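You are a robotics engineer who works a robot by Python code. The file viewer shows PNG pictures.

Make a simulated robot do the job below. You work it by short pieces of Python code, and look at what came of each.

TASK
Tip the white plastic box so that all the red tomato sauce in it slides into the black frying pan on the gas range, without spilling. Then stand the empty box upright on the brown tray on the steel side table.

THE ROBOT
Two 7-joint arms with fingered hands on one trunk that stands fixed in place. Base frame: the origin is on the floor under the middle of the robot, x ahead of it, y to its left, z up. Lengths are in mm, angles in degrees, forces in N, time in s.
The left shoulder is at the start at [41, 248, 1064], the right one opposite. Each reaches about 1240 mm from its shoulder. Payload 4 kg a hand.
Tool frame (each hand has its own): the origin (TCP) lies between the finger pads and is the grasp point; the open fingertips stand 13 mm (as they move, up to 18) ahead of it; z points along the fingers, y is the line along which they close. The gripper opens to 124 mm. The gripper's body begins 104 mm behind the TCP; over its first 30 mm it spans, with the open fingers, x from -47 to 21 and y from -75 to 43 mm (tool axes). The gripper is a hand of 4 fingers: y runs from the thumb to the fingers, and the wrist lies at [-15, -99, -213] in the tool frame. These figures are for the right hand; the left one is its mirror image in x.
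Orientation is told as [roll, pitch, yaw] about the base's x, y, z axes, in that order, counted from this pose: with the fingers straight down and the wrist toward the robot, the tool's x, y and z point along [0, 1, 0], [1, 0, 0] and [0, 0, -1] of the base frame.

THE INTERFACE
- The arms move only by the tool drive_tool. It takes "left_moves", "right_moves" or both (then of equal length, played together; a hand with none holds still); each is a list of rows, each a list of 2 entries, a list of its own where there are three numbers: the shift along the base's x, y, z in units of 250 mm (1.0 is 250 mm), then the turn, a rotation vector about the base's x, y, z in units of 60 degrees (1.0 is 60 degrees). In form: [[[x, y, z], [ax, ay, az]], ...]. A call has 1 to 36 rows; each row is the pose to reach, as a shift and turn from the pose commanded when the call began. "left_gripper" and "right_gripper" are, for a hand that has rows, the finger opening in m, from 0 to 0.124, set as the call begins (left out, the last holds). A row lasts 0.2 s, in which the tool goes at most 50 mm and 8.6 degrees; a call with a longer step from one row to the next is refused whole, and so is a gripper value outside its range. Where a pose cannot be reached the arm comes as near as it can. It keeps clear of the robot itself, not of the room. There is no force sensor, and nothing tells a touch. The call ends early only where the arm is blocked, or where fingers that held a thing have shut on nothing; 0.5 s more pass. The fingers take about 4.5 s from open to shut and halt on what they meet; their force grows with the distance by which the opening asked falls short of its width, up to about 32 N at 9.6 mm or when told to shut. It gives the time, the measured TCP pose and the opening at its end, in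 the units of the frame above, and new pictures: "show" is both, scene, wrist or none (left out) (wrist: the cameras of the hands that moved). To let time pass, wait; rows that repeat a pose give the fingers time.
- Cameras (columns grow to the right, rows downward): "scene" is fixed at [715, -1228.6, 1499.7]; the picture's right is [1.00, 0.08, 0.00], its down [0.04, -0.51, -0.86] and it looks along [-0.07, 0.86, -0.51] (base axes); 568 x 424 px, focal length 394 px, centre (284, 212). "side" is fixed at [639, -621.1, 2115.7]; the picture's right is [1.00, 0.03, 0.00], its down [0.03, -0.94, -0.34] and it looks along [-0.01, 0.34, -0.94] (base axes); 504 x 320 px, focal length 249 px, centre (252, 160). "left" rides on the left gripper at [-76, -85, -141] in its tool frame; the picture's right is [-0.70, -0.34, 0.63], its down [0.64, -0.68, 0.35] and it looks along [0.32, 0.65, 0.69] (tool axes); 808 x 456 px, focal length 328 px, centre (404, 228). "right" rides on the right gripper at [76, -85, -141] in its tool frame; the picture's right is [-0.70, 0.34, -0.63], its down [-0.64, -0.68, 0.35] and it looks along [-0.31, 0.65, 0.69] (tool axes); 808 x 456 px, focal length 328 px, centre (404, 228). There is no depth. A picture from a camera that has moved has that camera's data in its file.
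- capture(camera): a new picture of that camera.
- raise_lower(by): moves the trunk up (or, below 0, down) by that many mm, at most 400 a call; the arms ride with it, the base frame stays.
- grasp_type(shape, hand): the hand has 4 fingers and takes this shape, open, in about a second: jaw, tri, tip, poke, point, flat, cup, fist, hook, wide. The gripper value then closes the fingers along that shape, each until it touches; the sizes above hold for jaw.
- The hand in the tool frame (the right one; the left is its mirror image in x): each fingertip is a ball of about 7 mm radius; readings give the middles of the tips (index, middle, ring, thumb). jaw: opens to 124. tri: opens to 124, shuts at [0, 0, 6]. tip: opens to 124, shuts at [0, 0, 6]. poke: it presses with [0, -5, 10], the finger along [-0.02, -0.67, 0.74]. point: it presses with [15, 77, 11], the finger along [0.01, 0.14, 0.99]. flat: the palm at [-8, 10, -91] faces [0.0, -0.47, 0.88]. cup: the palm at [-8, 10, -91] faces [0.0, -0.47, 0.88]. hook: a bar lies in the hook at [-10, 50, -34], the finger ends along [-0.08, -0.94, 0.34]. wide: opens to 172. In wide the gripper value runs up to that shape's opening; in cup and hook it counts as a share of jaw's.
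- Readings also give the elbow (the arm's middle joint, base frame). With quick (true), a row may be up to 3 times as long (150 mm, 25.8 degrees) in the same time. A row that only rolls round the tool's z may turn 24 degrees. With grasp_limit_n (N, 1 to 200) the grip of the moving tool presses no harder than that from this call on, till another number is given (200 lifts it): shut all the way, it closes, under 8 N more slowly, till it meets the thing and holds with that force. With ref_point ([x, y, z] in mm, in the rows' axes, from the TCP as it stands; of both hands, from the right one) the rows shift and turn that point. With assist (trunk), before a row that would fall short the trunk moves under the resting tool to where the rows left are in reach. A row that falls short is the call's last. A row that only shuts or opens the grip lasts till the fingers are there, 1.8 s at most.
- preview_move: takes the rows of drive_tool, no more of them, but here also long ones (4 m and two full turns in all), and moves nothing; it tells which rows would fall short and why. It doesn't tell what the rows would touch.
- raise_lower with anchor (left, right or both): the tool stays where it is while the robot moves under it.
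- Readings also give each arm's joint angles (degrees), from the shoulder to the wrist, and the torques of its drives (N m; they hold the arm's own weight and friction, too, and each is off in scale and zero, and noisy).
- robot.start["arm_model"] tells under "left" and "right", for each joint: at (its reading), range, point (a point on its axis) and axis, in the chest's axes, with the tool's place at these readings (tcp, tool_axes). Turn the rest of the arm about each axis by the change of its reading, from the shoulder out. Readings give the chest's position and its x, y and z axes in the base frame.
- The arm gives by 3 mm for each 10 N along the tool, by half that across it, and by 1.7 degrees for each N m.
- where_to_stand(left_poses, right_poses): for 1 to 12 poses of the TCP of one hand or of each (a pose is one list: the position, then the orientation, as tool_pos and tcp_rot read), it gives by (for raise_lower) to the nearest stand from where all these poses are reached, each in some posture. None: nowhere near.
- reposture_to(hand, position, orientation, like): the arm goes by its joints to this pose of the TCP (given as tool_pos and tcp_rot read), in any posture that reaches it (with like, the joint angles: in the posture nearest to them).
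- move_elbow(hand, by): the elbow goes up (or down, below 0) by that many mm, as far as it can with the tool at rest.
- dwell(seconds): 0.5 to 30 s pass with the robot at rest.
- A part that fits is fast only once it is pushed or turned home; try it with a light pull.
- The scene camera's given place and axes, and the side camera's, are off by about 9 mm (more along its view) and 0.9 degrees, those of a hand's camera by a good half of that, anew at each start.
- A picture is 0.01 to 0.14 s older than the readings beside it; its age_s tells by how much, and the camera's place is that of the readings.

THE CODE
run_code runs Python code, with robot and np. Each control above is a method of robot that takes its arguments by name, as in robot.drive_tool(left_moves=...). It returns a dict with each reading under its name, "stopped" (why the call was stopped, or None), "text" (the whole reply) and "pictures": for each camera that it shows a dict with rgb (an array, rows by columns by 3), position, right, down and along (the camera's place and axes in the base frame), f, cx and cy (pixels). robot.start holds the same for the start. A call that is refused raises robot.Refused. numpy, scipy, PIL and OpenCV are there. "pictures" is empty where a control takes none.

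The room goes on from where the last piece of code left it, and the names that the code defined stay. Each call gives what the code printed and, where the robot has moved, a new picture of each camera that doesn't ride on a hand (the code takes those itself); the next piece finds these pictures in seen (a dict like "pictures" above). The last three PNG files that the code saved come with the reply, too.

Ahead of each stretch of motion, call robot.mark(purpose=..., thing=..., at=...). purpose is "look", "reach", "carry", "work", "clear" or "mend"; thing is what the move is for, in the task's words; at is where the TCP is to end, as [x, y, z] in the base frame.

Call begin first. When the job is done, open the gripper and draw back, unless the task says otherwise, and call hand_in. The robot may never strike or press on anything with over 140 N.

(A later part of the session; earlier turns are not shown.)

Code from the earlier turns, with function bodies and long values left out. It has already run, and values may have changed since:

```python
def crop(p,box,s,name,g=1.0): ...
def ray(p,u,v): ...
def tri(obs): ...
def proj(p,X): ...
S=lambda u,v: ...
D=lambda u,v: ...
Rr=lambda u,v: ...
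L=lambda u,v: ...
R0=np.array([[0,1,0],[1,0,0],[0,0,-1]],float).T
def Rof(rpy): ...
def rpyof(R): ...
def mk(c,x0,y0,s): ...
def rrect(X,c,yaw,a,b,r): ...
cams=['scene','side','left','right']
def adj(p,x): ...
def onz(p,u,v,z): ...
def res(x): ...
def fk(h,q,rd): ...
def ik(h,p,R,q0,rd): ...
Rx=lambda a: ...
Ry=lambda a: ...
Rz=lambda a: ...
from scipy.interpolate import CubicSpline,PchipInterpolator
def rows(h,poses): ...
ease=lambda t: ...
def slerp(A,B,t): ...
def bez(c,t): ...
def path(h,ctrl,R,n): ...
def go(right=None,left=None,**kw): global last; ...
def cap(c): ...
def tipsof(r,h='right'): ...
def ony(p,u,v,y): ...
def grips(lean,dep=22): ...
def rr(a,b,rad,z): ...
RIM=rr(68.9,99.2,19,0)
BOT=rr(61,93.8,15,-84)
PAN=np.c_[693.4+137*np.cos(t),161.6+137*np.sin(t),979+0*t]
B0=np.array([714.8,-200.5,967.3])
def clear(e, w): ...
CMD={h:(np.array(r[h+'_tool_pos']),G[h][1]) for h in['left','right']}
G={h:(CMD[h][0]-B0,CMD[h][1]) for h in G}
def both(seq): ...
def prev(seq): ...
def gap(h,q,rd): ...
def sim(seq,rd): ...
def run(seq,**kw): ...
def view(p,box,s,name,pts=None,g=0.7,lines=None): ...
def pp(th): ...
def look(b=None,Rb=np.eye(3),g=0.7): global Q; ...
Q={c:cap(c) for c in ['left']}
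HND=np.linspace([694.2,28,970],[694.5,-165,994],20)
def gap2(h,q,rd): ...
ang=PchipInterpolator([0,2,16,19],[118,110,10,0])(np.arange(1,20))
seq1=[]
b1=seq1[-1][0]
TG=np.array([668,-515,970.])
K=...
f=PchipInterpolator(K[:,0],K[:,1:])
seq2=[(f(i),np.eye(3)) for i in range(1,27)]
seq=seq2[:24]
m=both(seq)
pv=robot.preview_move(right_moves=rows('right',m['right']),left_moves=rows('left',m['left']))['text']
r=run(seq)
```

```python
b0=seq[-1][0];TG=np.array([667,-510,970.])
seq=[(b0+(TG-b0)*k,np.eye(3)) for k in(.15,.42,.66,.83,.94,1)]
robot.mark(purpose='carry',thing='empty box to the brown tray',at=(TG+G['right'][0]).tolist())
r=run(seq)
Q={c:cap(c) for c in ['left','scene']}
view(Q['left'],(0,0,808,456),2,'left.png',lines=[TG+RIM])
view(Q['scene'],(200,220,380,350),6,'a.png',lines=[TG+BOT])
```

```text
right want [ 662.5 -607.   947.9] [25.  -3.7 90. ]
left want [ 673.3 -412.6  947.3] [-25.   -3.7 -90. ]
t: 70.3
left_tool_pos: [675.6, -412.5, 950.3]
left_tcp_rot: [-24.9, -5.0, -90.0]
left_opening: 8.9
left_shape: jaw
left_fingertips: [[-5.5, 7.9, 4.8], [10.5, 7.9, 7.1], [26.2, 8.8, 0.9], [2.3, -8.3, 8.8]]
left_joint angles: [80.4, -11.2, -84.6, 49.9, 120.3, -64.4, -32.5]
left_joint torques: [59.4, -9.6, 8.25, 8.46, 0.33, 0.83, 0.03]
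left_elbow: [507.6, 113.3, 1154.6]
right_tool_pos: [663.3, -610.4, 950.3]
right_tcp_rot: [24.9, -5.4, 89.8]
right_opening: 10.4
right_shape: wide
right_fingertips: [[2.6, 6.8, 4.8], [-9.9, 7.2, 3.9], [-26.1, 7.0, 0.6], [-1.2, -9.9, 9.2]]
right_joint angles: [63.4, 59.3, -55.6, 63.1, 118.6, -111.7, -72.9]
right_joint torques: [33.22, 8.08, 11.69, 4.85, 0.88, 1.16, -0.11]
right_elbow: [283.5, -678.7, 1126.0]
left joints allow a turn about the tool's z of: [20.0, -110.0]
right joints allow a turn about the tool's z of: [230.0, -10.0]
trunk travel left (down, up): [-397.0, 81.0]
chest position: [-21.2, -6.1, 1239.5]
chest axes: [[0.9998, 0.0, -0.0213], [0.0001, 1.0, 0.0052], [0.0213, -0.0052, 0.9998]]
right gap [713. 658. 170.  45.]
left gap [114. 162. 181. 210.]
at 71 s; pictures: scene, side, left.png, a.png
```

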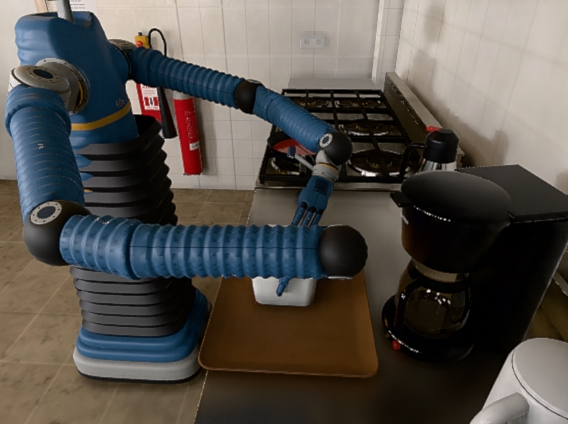

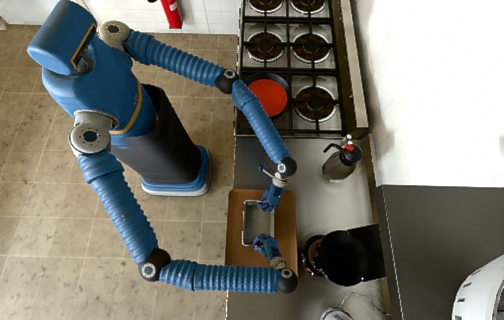

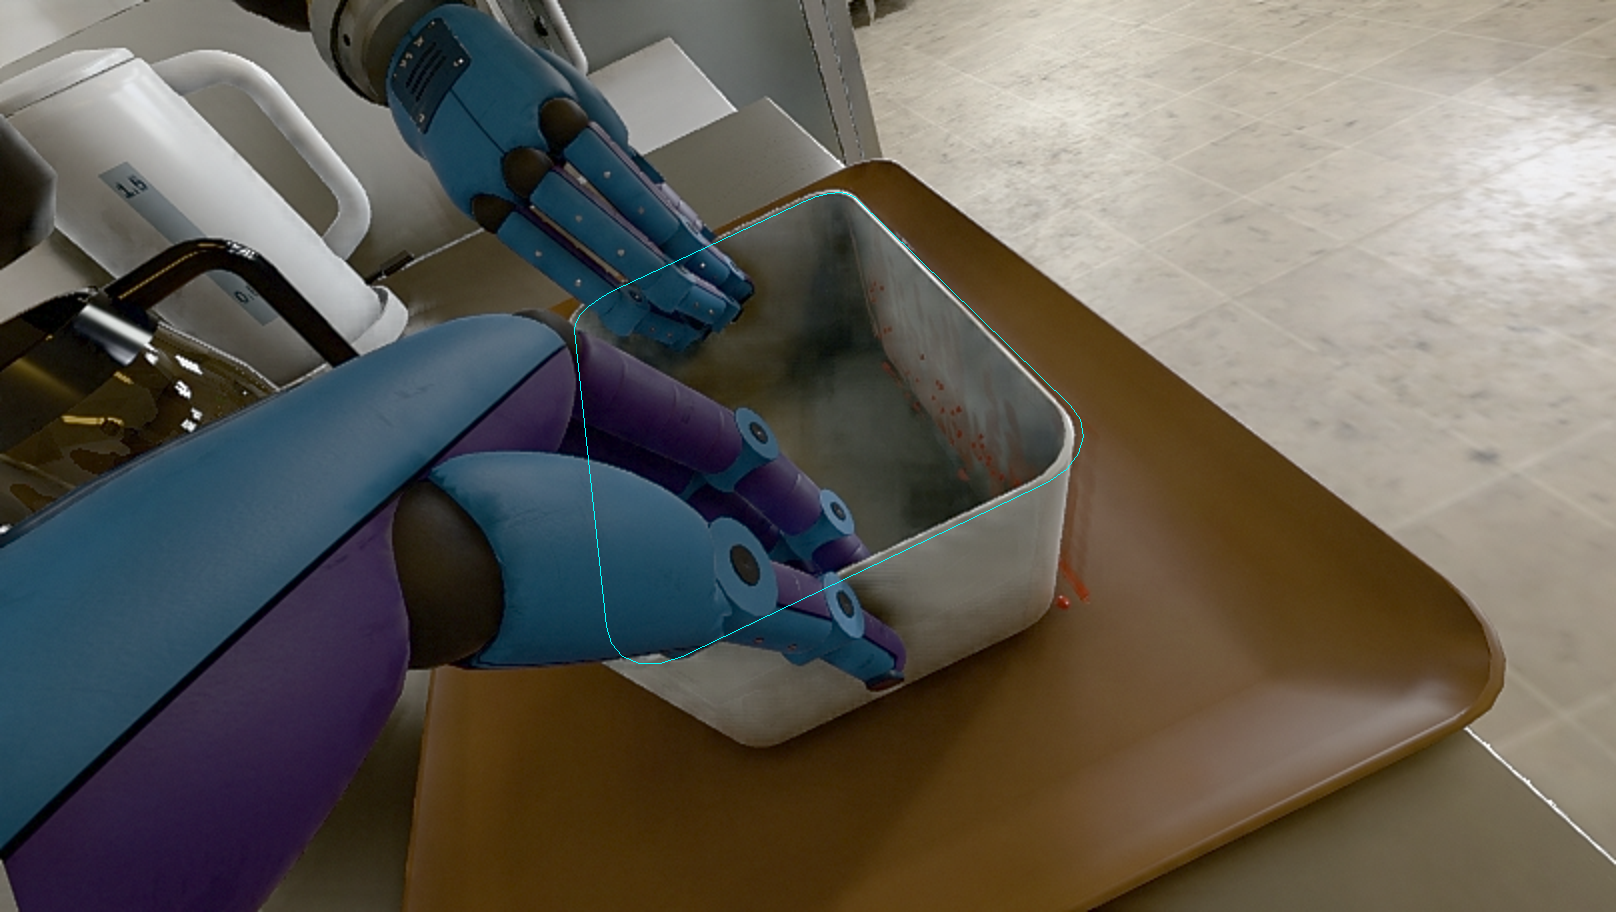

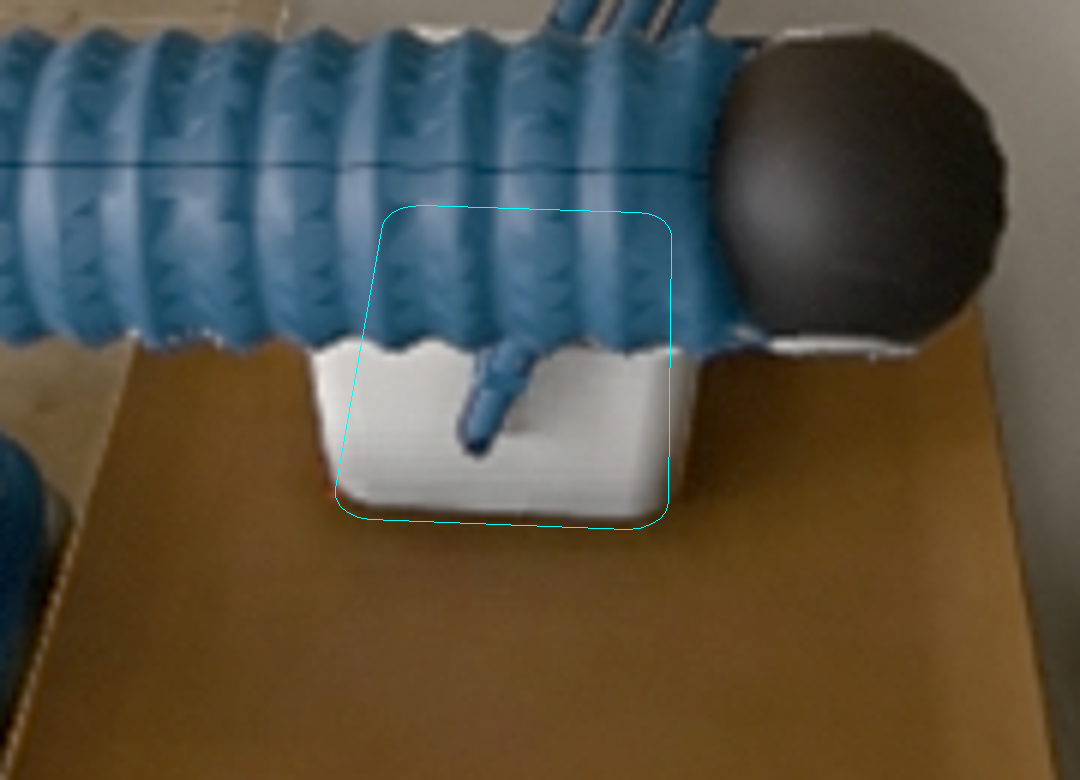

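```python
END={'right':(np.array([540,-640,1140.]),Ry(5)@Rz(50)@R0),'left':(np.array([560,-270,1140.]),Ry(5)@Rz(-60)@R0)}
robot.mark(purpose='clear',thing='empty box on the brown tray',at=END['right'][0].tolist())
r=go([CMD['right']],[CMD['left']],left_gripper=0.036,right_gripper=0.036)
assert min(r['left_opening'],r['right_opening'])>22
ps={}
for h in G:
    p0,Rc=CMD[h];ps[h]=[]
    for i in range(1,17):
        t=ease(i/16)
        ps[h].append((bez([p0,p0+[8,0,110],p0+[-20,0,180],END[h][0]],t),slerp(Rc,END[h][1],np.clip((t-.2)/.8,0,1))))
pv=robot.preview_move(right_moves=rows('right',ps['right']),left_moves=rows('left',ps['left']))['text'];print(pv)
assert 'every row is in reach' in pv
r=go(ps['right'],ps['left'],left_gripper=0.1,right_gripper=0.1)
Q={c:cap(c) for c in cams}
view(Q['side'],(200,60,400,310),5,'a.png',lines=[PAN,np.array([685.2,-562.6,902.7])+rr(164,219.5,31,0)],g=0.6)
view(Q['left'],(0,0,808,456),2,'left.png');view(Q['right'],(0,0,808,456),2,'right.png')
```

```text
right want [ 662.5 -607.   947.9] [25.  -3.7 90. ]
left want [ 673.3 -412.6  947.3] [-25.   -3.7 -90. ]
t: 73.0
left_tool_pos: [675.0, -412.1, 947.7]
left_tcp_rot: [-25.1, -3.8, -90.0]
left_opening: 38.0
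left_shape: jaw
left_fingertips: [[-8.0, 24.4, 5.2], [8.9, 24.8, 5.9], [25.5, 25.7, -0.2], [0.5, -27.2, 7.0]]
left_joint angles: [80.6, -11.6, -85.1, 49.5, 120.1, -65.0, -31.9]
left_joint torques: [65.55, -6.17, 15.34, 6.22, 1.15, 0.77, 0.28]
left_elbow: [508.1, 108.0, 1155.8]
right_tool_pos: [665.1, -606.6, 946.8]
right_tcp_rot: [25.0, -4.1, 90.0]
right_opening: 36.5
right_shape: wide
right_fingertips: [[7.7, 24.9, 4.7], [-9.2, 25.2, 4.3], [-25.2, 26.2, 0.2], [-0.2, -26.2, 7.2]]
right_joint angles: [63.5, 59.3, -56.1, 64.0, 117.6, -111.3, -72.5]
right_joint torques: [36.71, 15.16, 15.01, 2.72, 1.09, -0.2, -0.18]
right_elbow: [283.5, -678.7, 1126.0]
left joints allow a turn about the tool's z of: [20.0, -110.0]
right joints allow a turn about the tool's z of: [230.0, -10.0]
trunk travel left (down, up): [-397.0, 81.0]
chest position: [-19.6, -6.8, 1239.6]
chest axes: [[0.9997, 0.0001, -0.0225], [0.0, 1.0, 0.0058], [0.0225, -0.0058, 0.9997]]
every row is in reach
left fingertips at the last pose, as now bent (base frame): [[565.0, -296.0, 1134.0], [580.0, -287.0, 1133.0], [595.0, -280.0, 1137.0], [546.0, -247.0, 1134.0]]
right fingertips at the last pose, as now bent (base frame): [[551.0, -615.0, 1133.0], [564.0, -626.0, 1132.0], [577.0, -636.0, 1136.0], [523.0, -660.0, 1134.0]]
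right want [ 540. -640. 1140.] [ 3.83  3.21 50.11]
left want [ 560. -270. 1140.] [ -4.33   2.5  -60.09]
t: 77.2
left_tool_pos: [558.7, -267.8, 1140.6]
left_tcp_rot: [-4.7, 2.7, -60.4]
left_opening: 100.7
left_shape: jaw
left_fingertips: [[-9.2, 56.8, 5.5], [9.1, 57.4, 5.5], [24.6, 56.7, -0.3], [-0.1, -57.4, 4.0]]
left_joint angles: [114.5, 10.1, -101.3, 103.1, 94.5, -46.9, 37.9]
left_joint torques: [56.03, 0.82, 17.38, -2.99, -0.08, 1.37, 0.33]
left_elbow: [493.6, 303.6, 1442.4]
right_tool_pos: [541.5, -640.5, 1138.2]
right_tcp_rot: [3.7, 3.2, 50.1]
right_opening: 100.7
right_shape: wide
right_fingertips: [[7.9, 56.9, 4.7], [-8.6, 56.8, 5.4], [-24.9, 58.1, 0.5], [0.0, -58.6, 4.2]]
right_joint angles: [62.5, 91.7, -48.7, 101.6, 117.0, -77.9, -38.2]
right_joint torques: [17.46, 17.78, 17.98, -1.82, 0.79, 0.51, -0.14]
right_elbow: [36.9, -770.7, 1256.7]
left joints allow a turn about the tool's z of: [190.0, -160.0]
right joints allow a turn about the tool's z of: [120.0, -60.0]
trunk travel left (down, up): [-397.0, 81.0]
chest position: [-21.2, -6.6, 1239.6]
chest axes: [[0.9998, 0.0001, -0.0205], [0.0, 1.0, 0.0049], [0.0205, -0.0049, 0.9998]]
at 77 s; pictures: scene, side, a.png, left.png, right.png
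```

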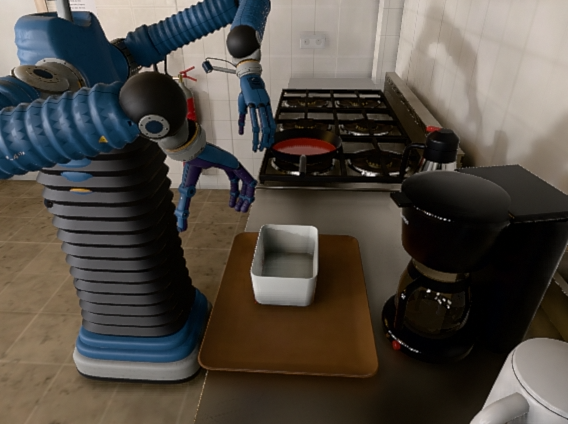

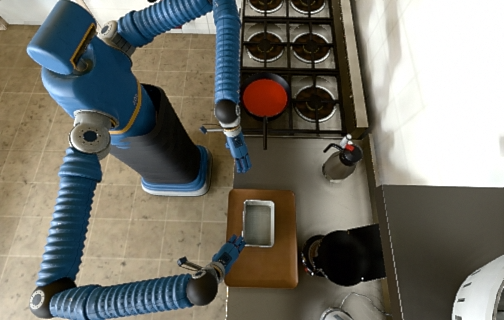

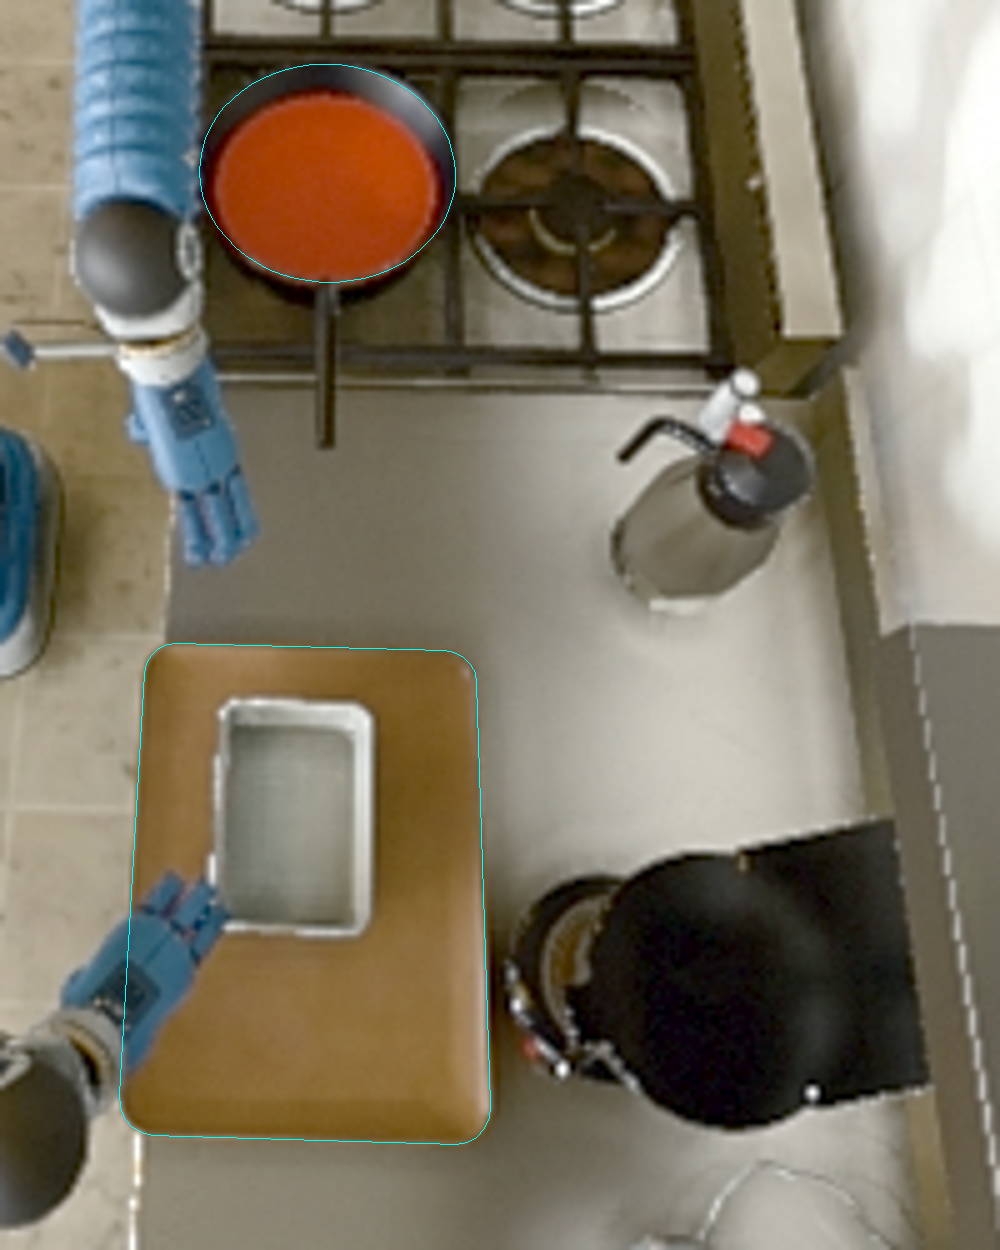

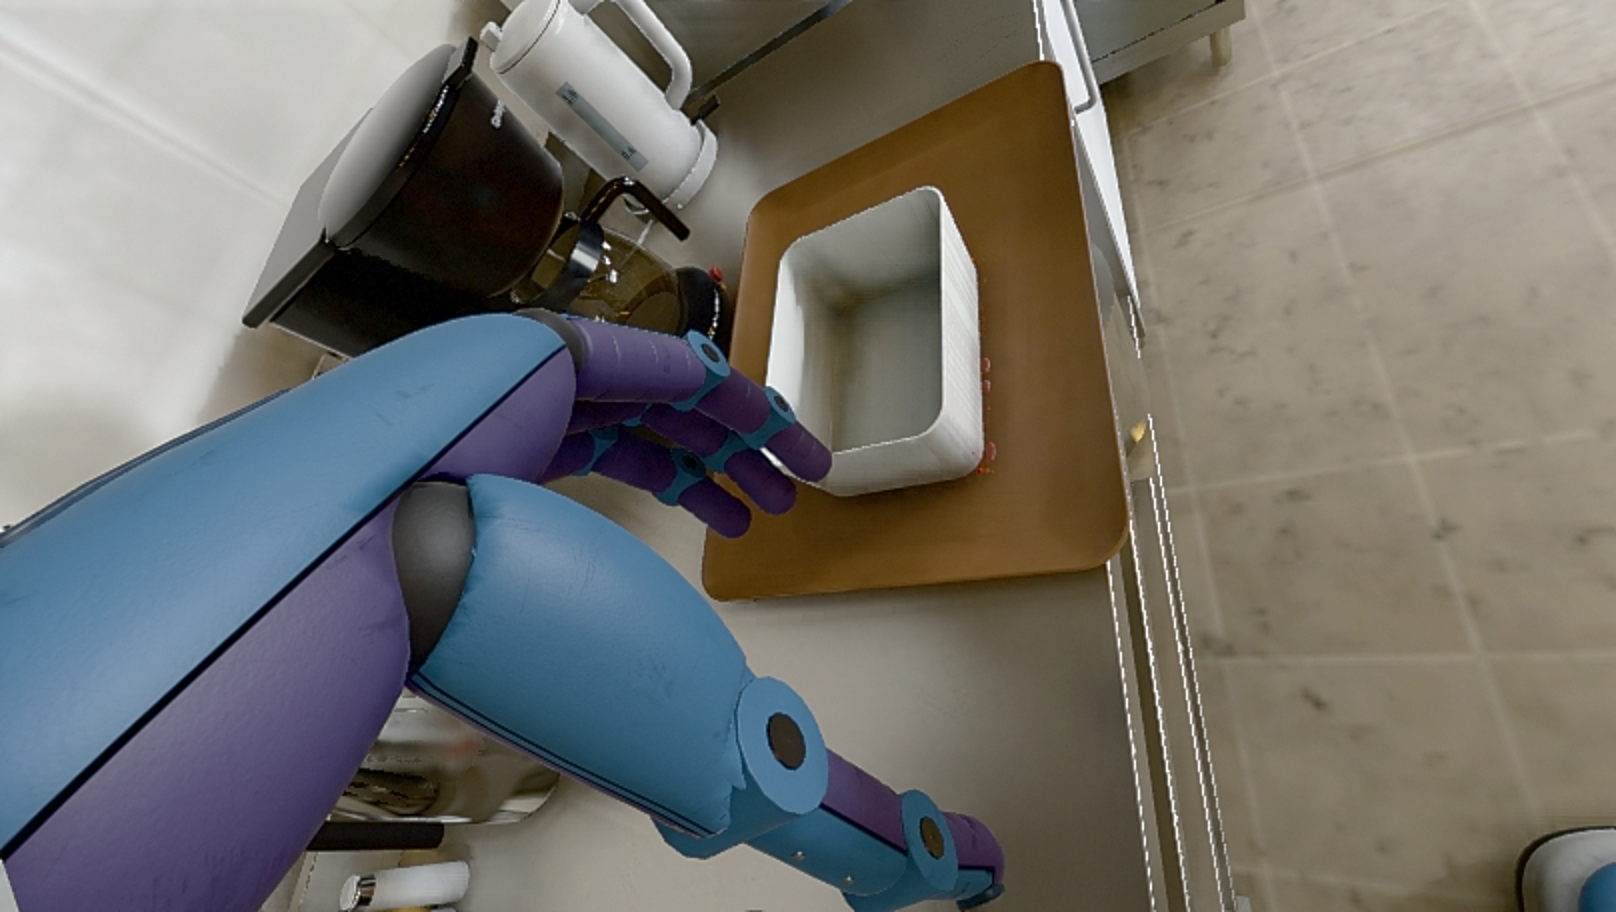

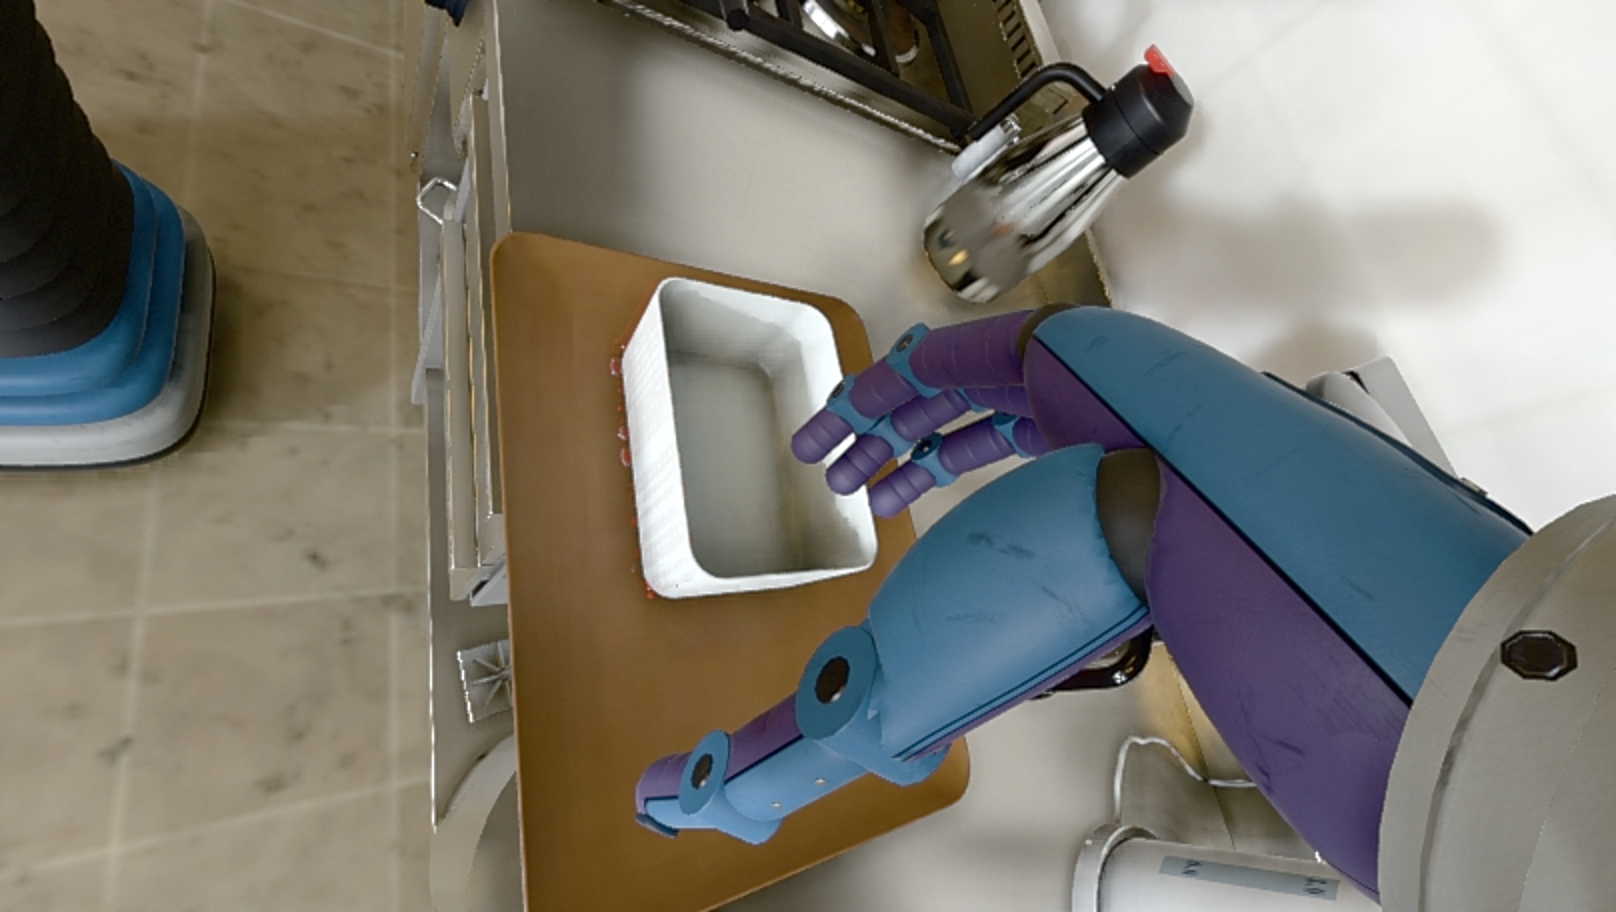

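Request:
hand_in()

```text
Handed in.
```

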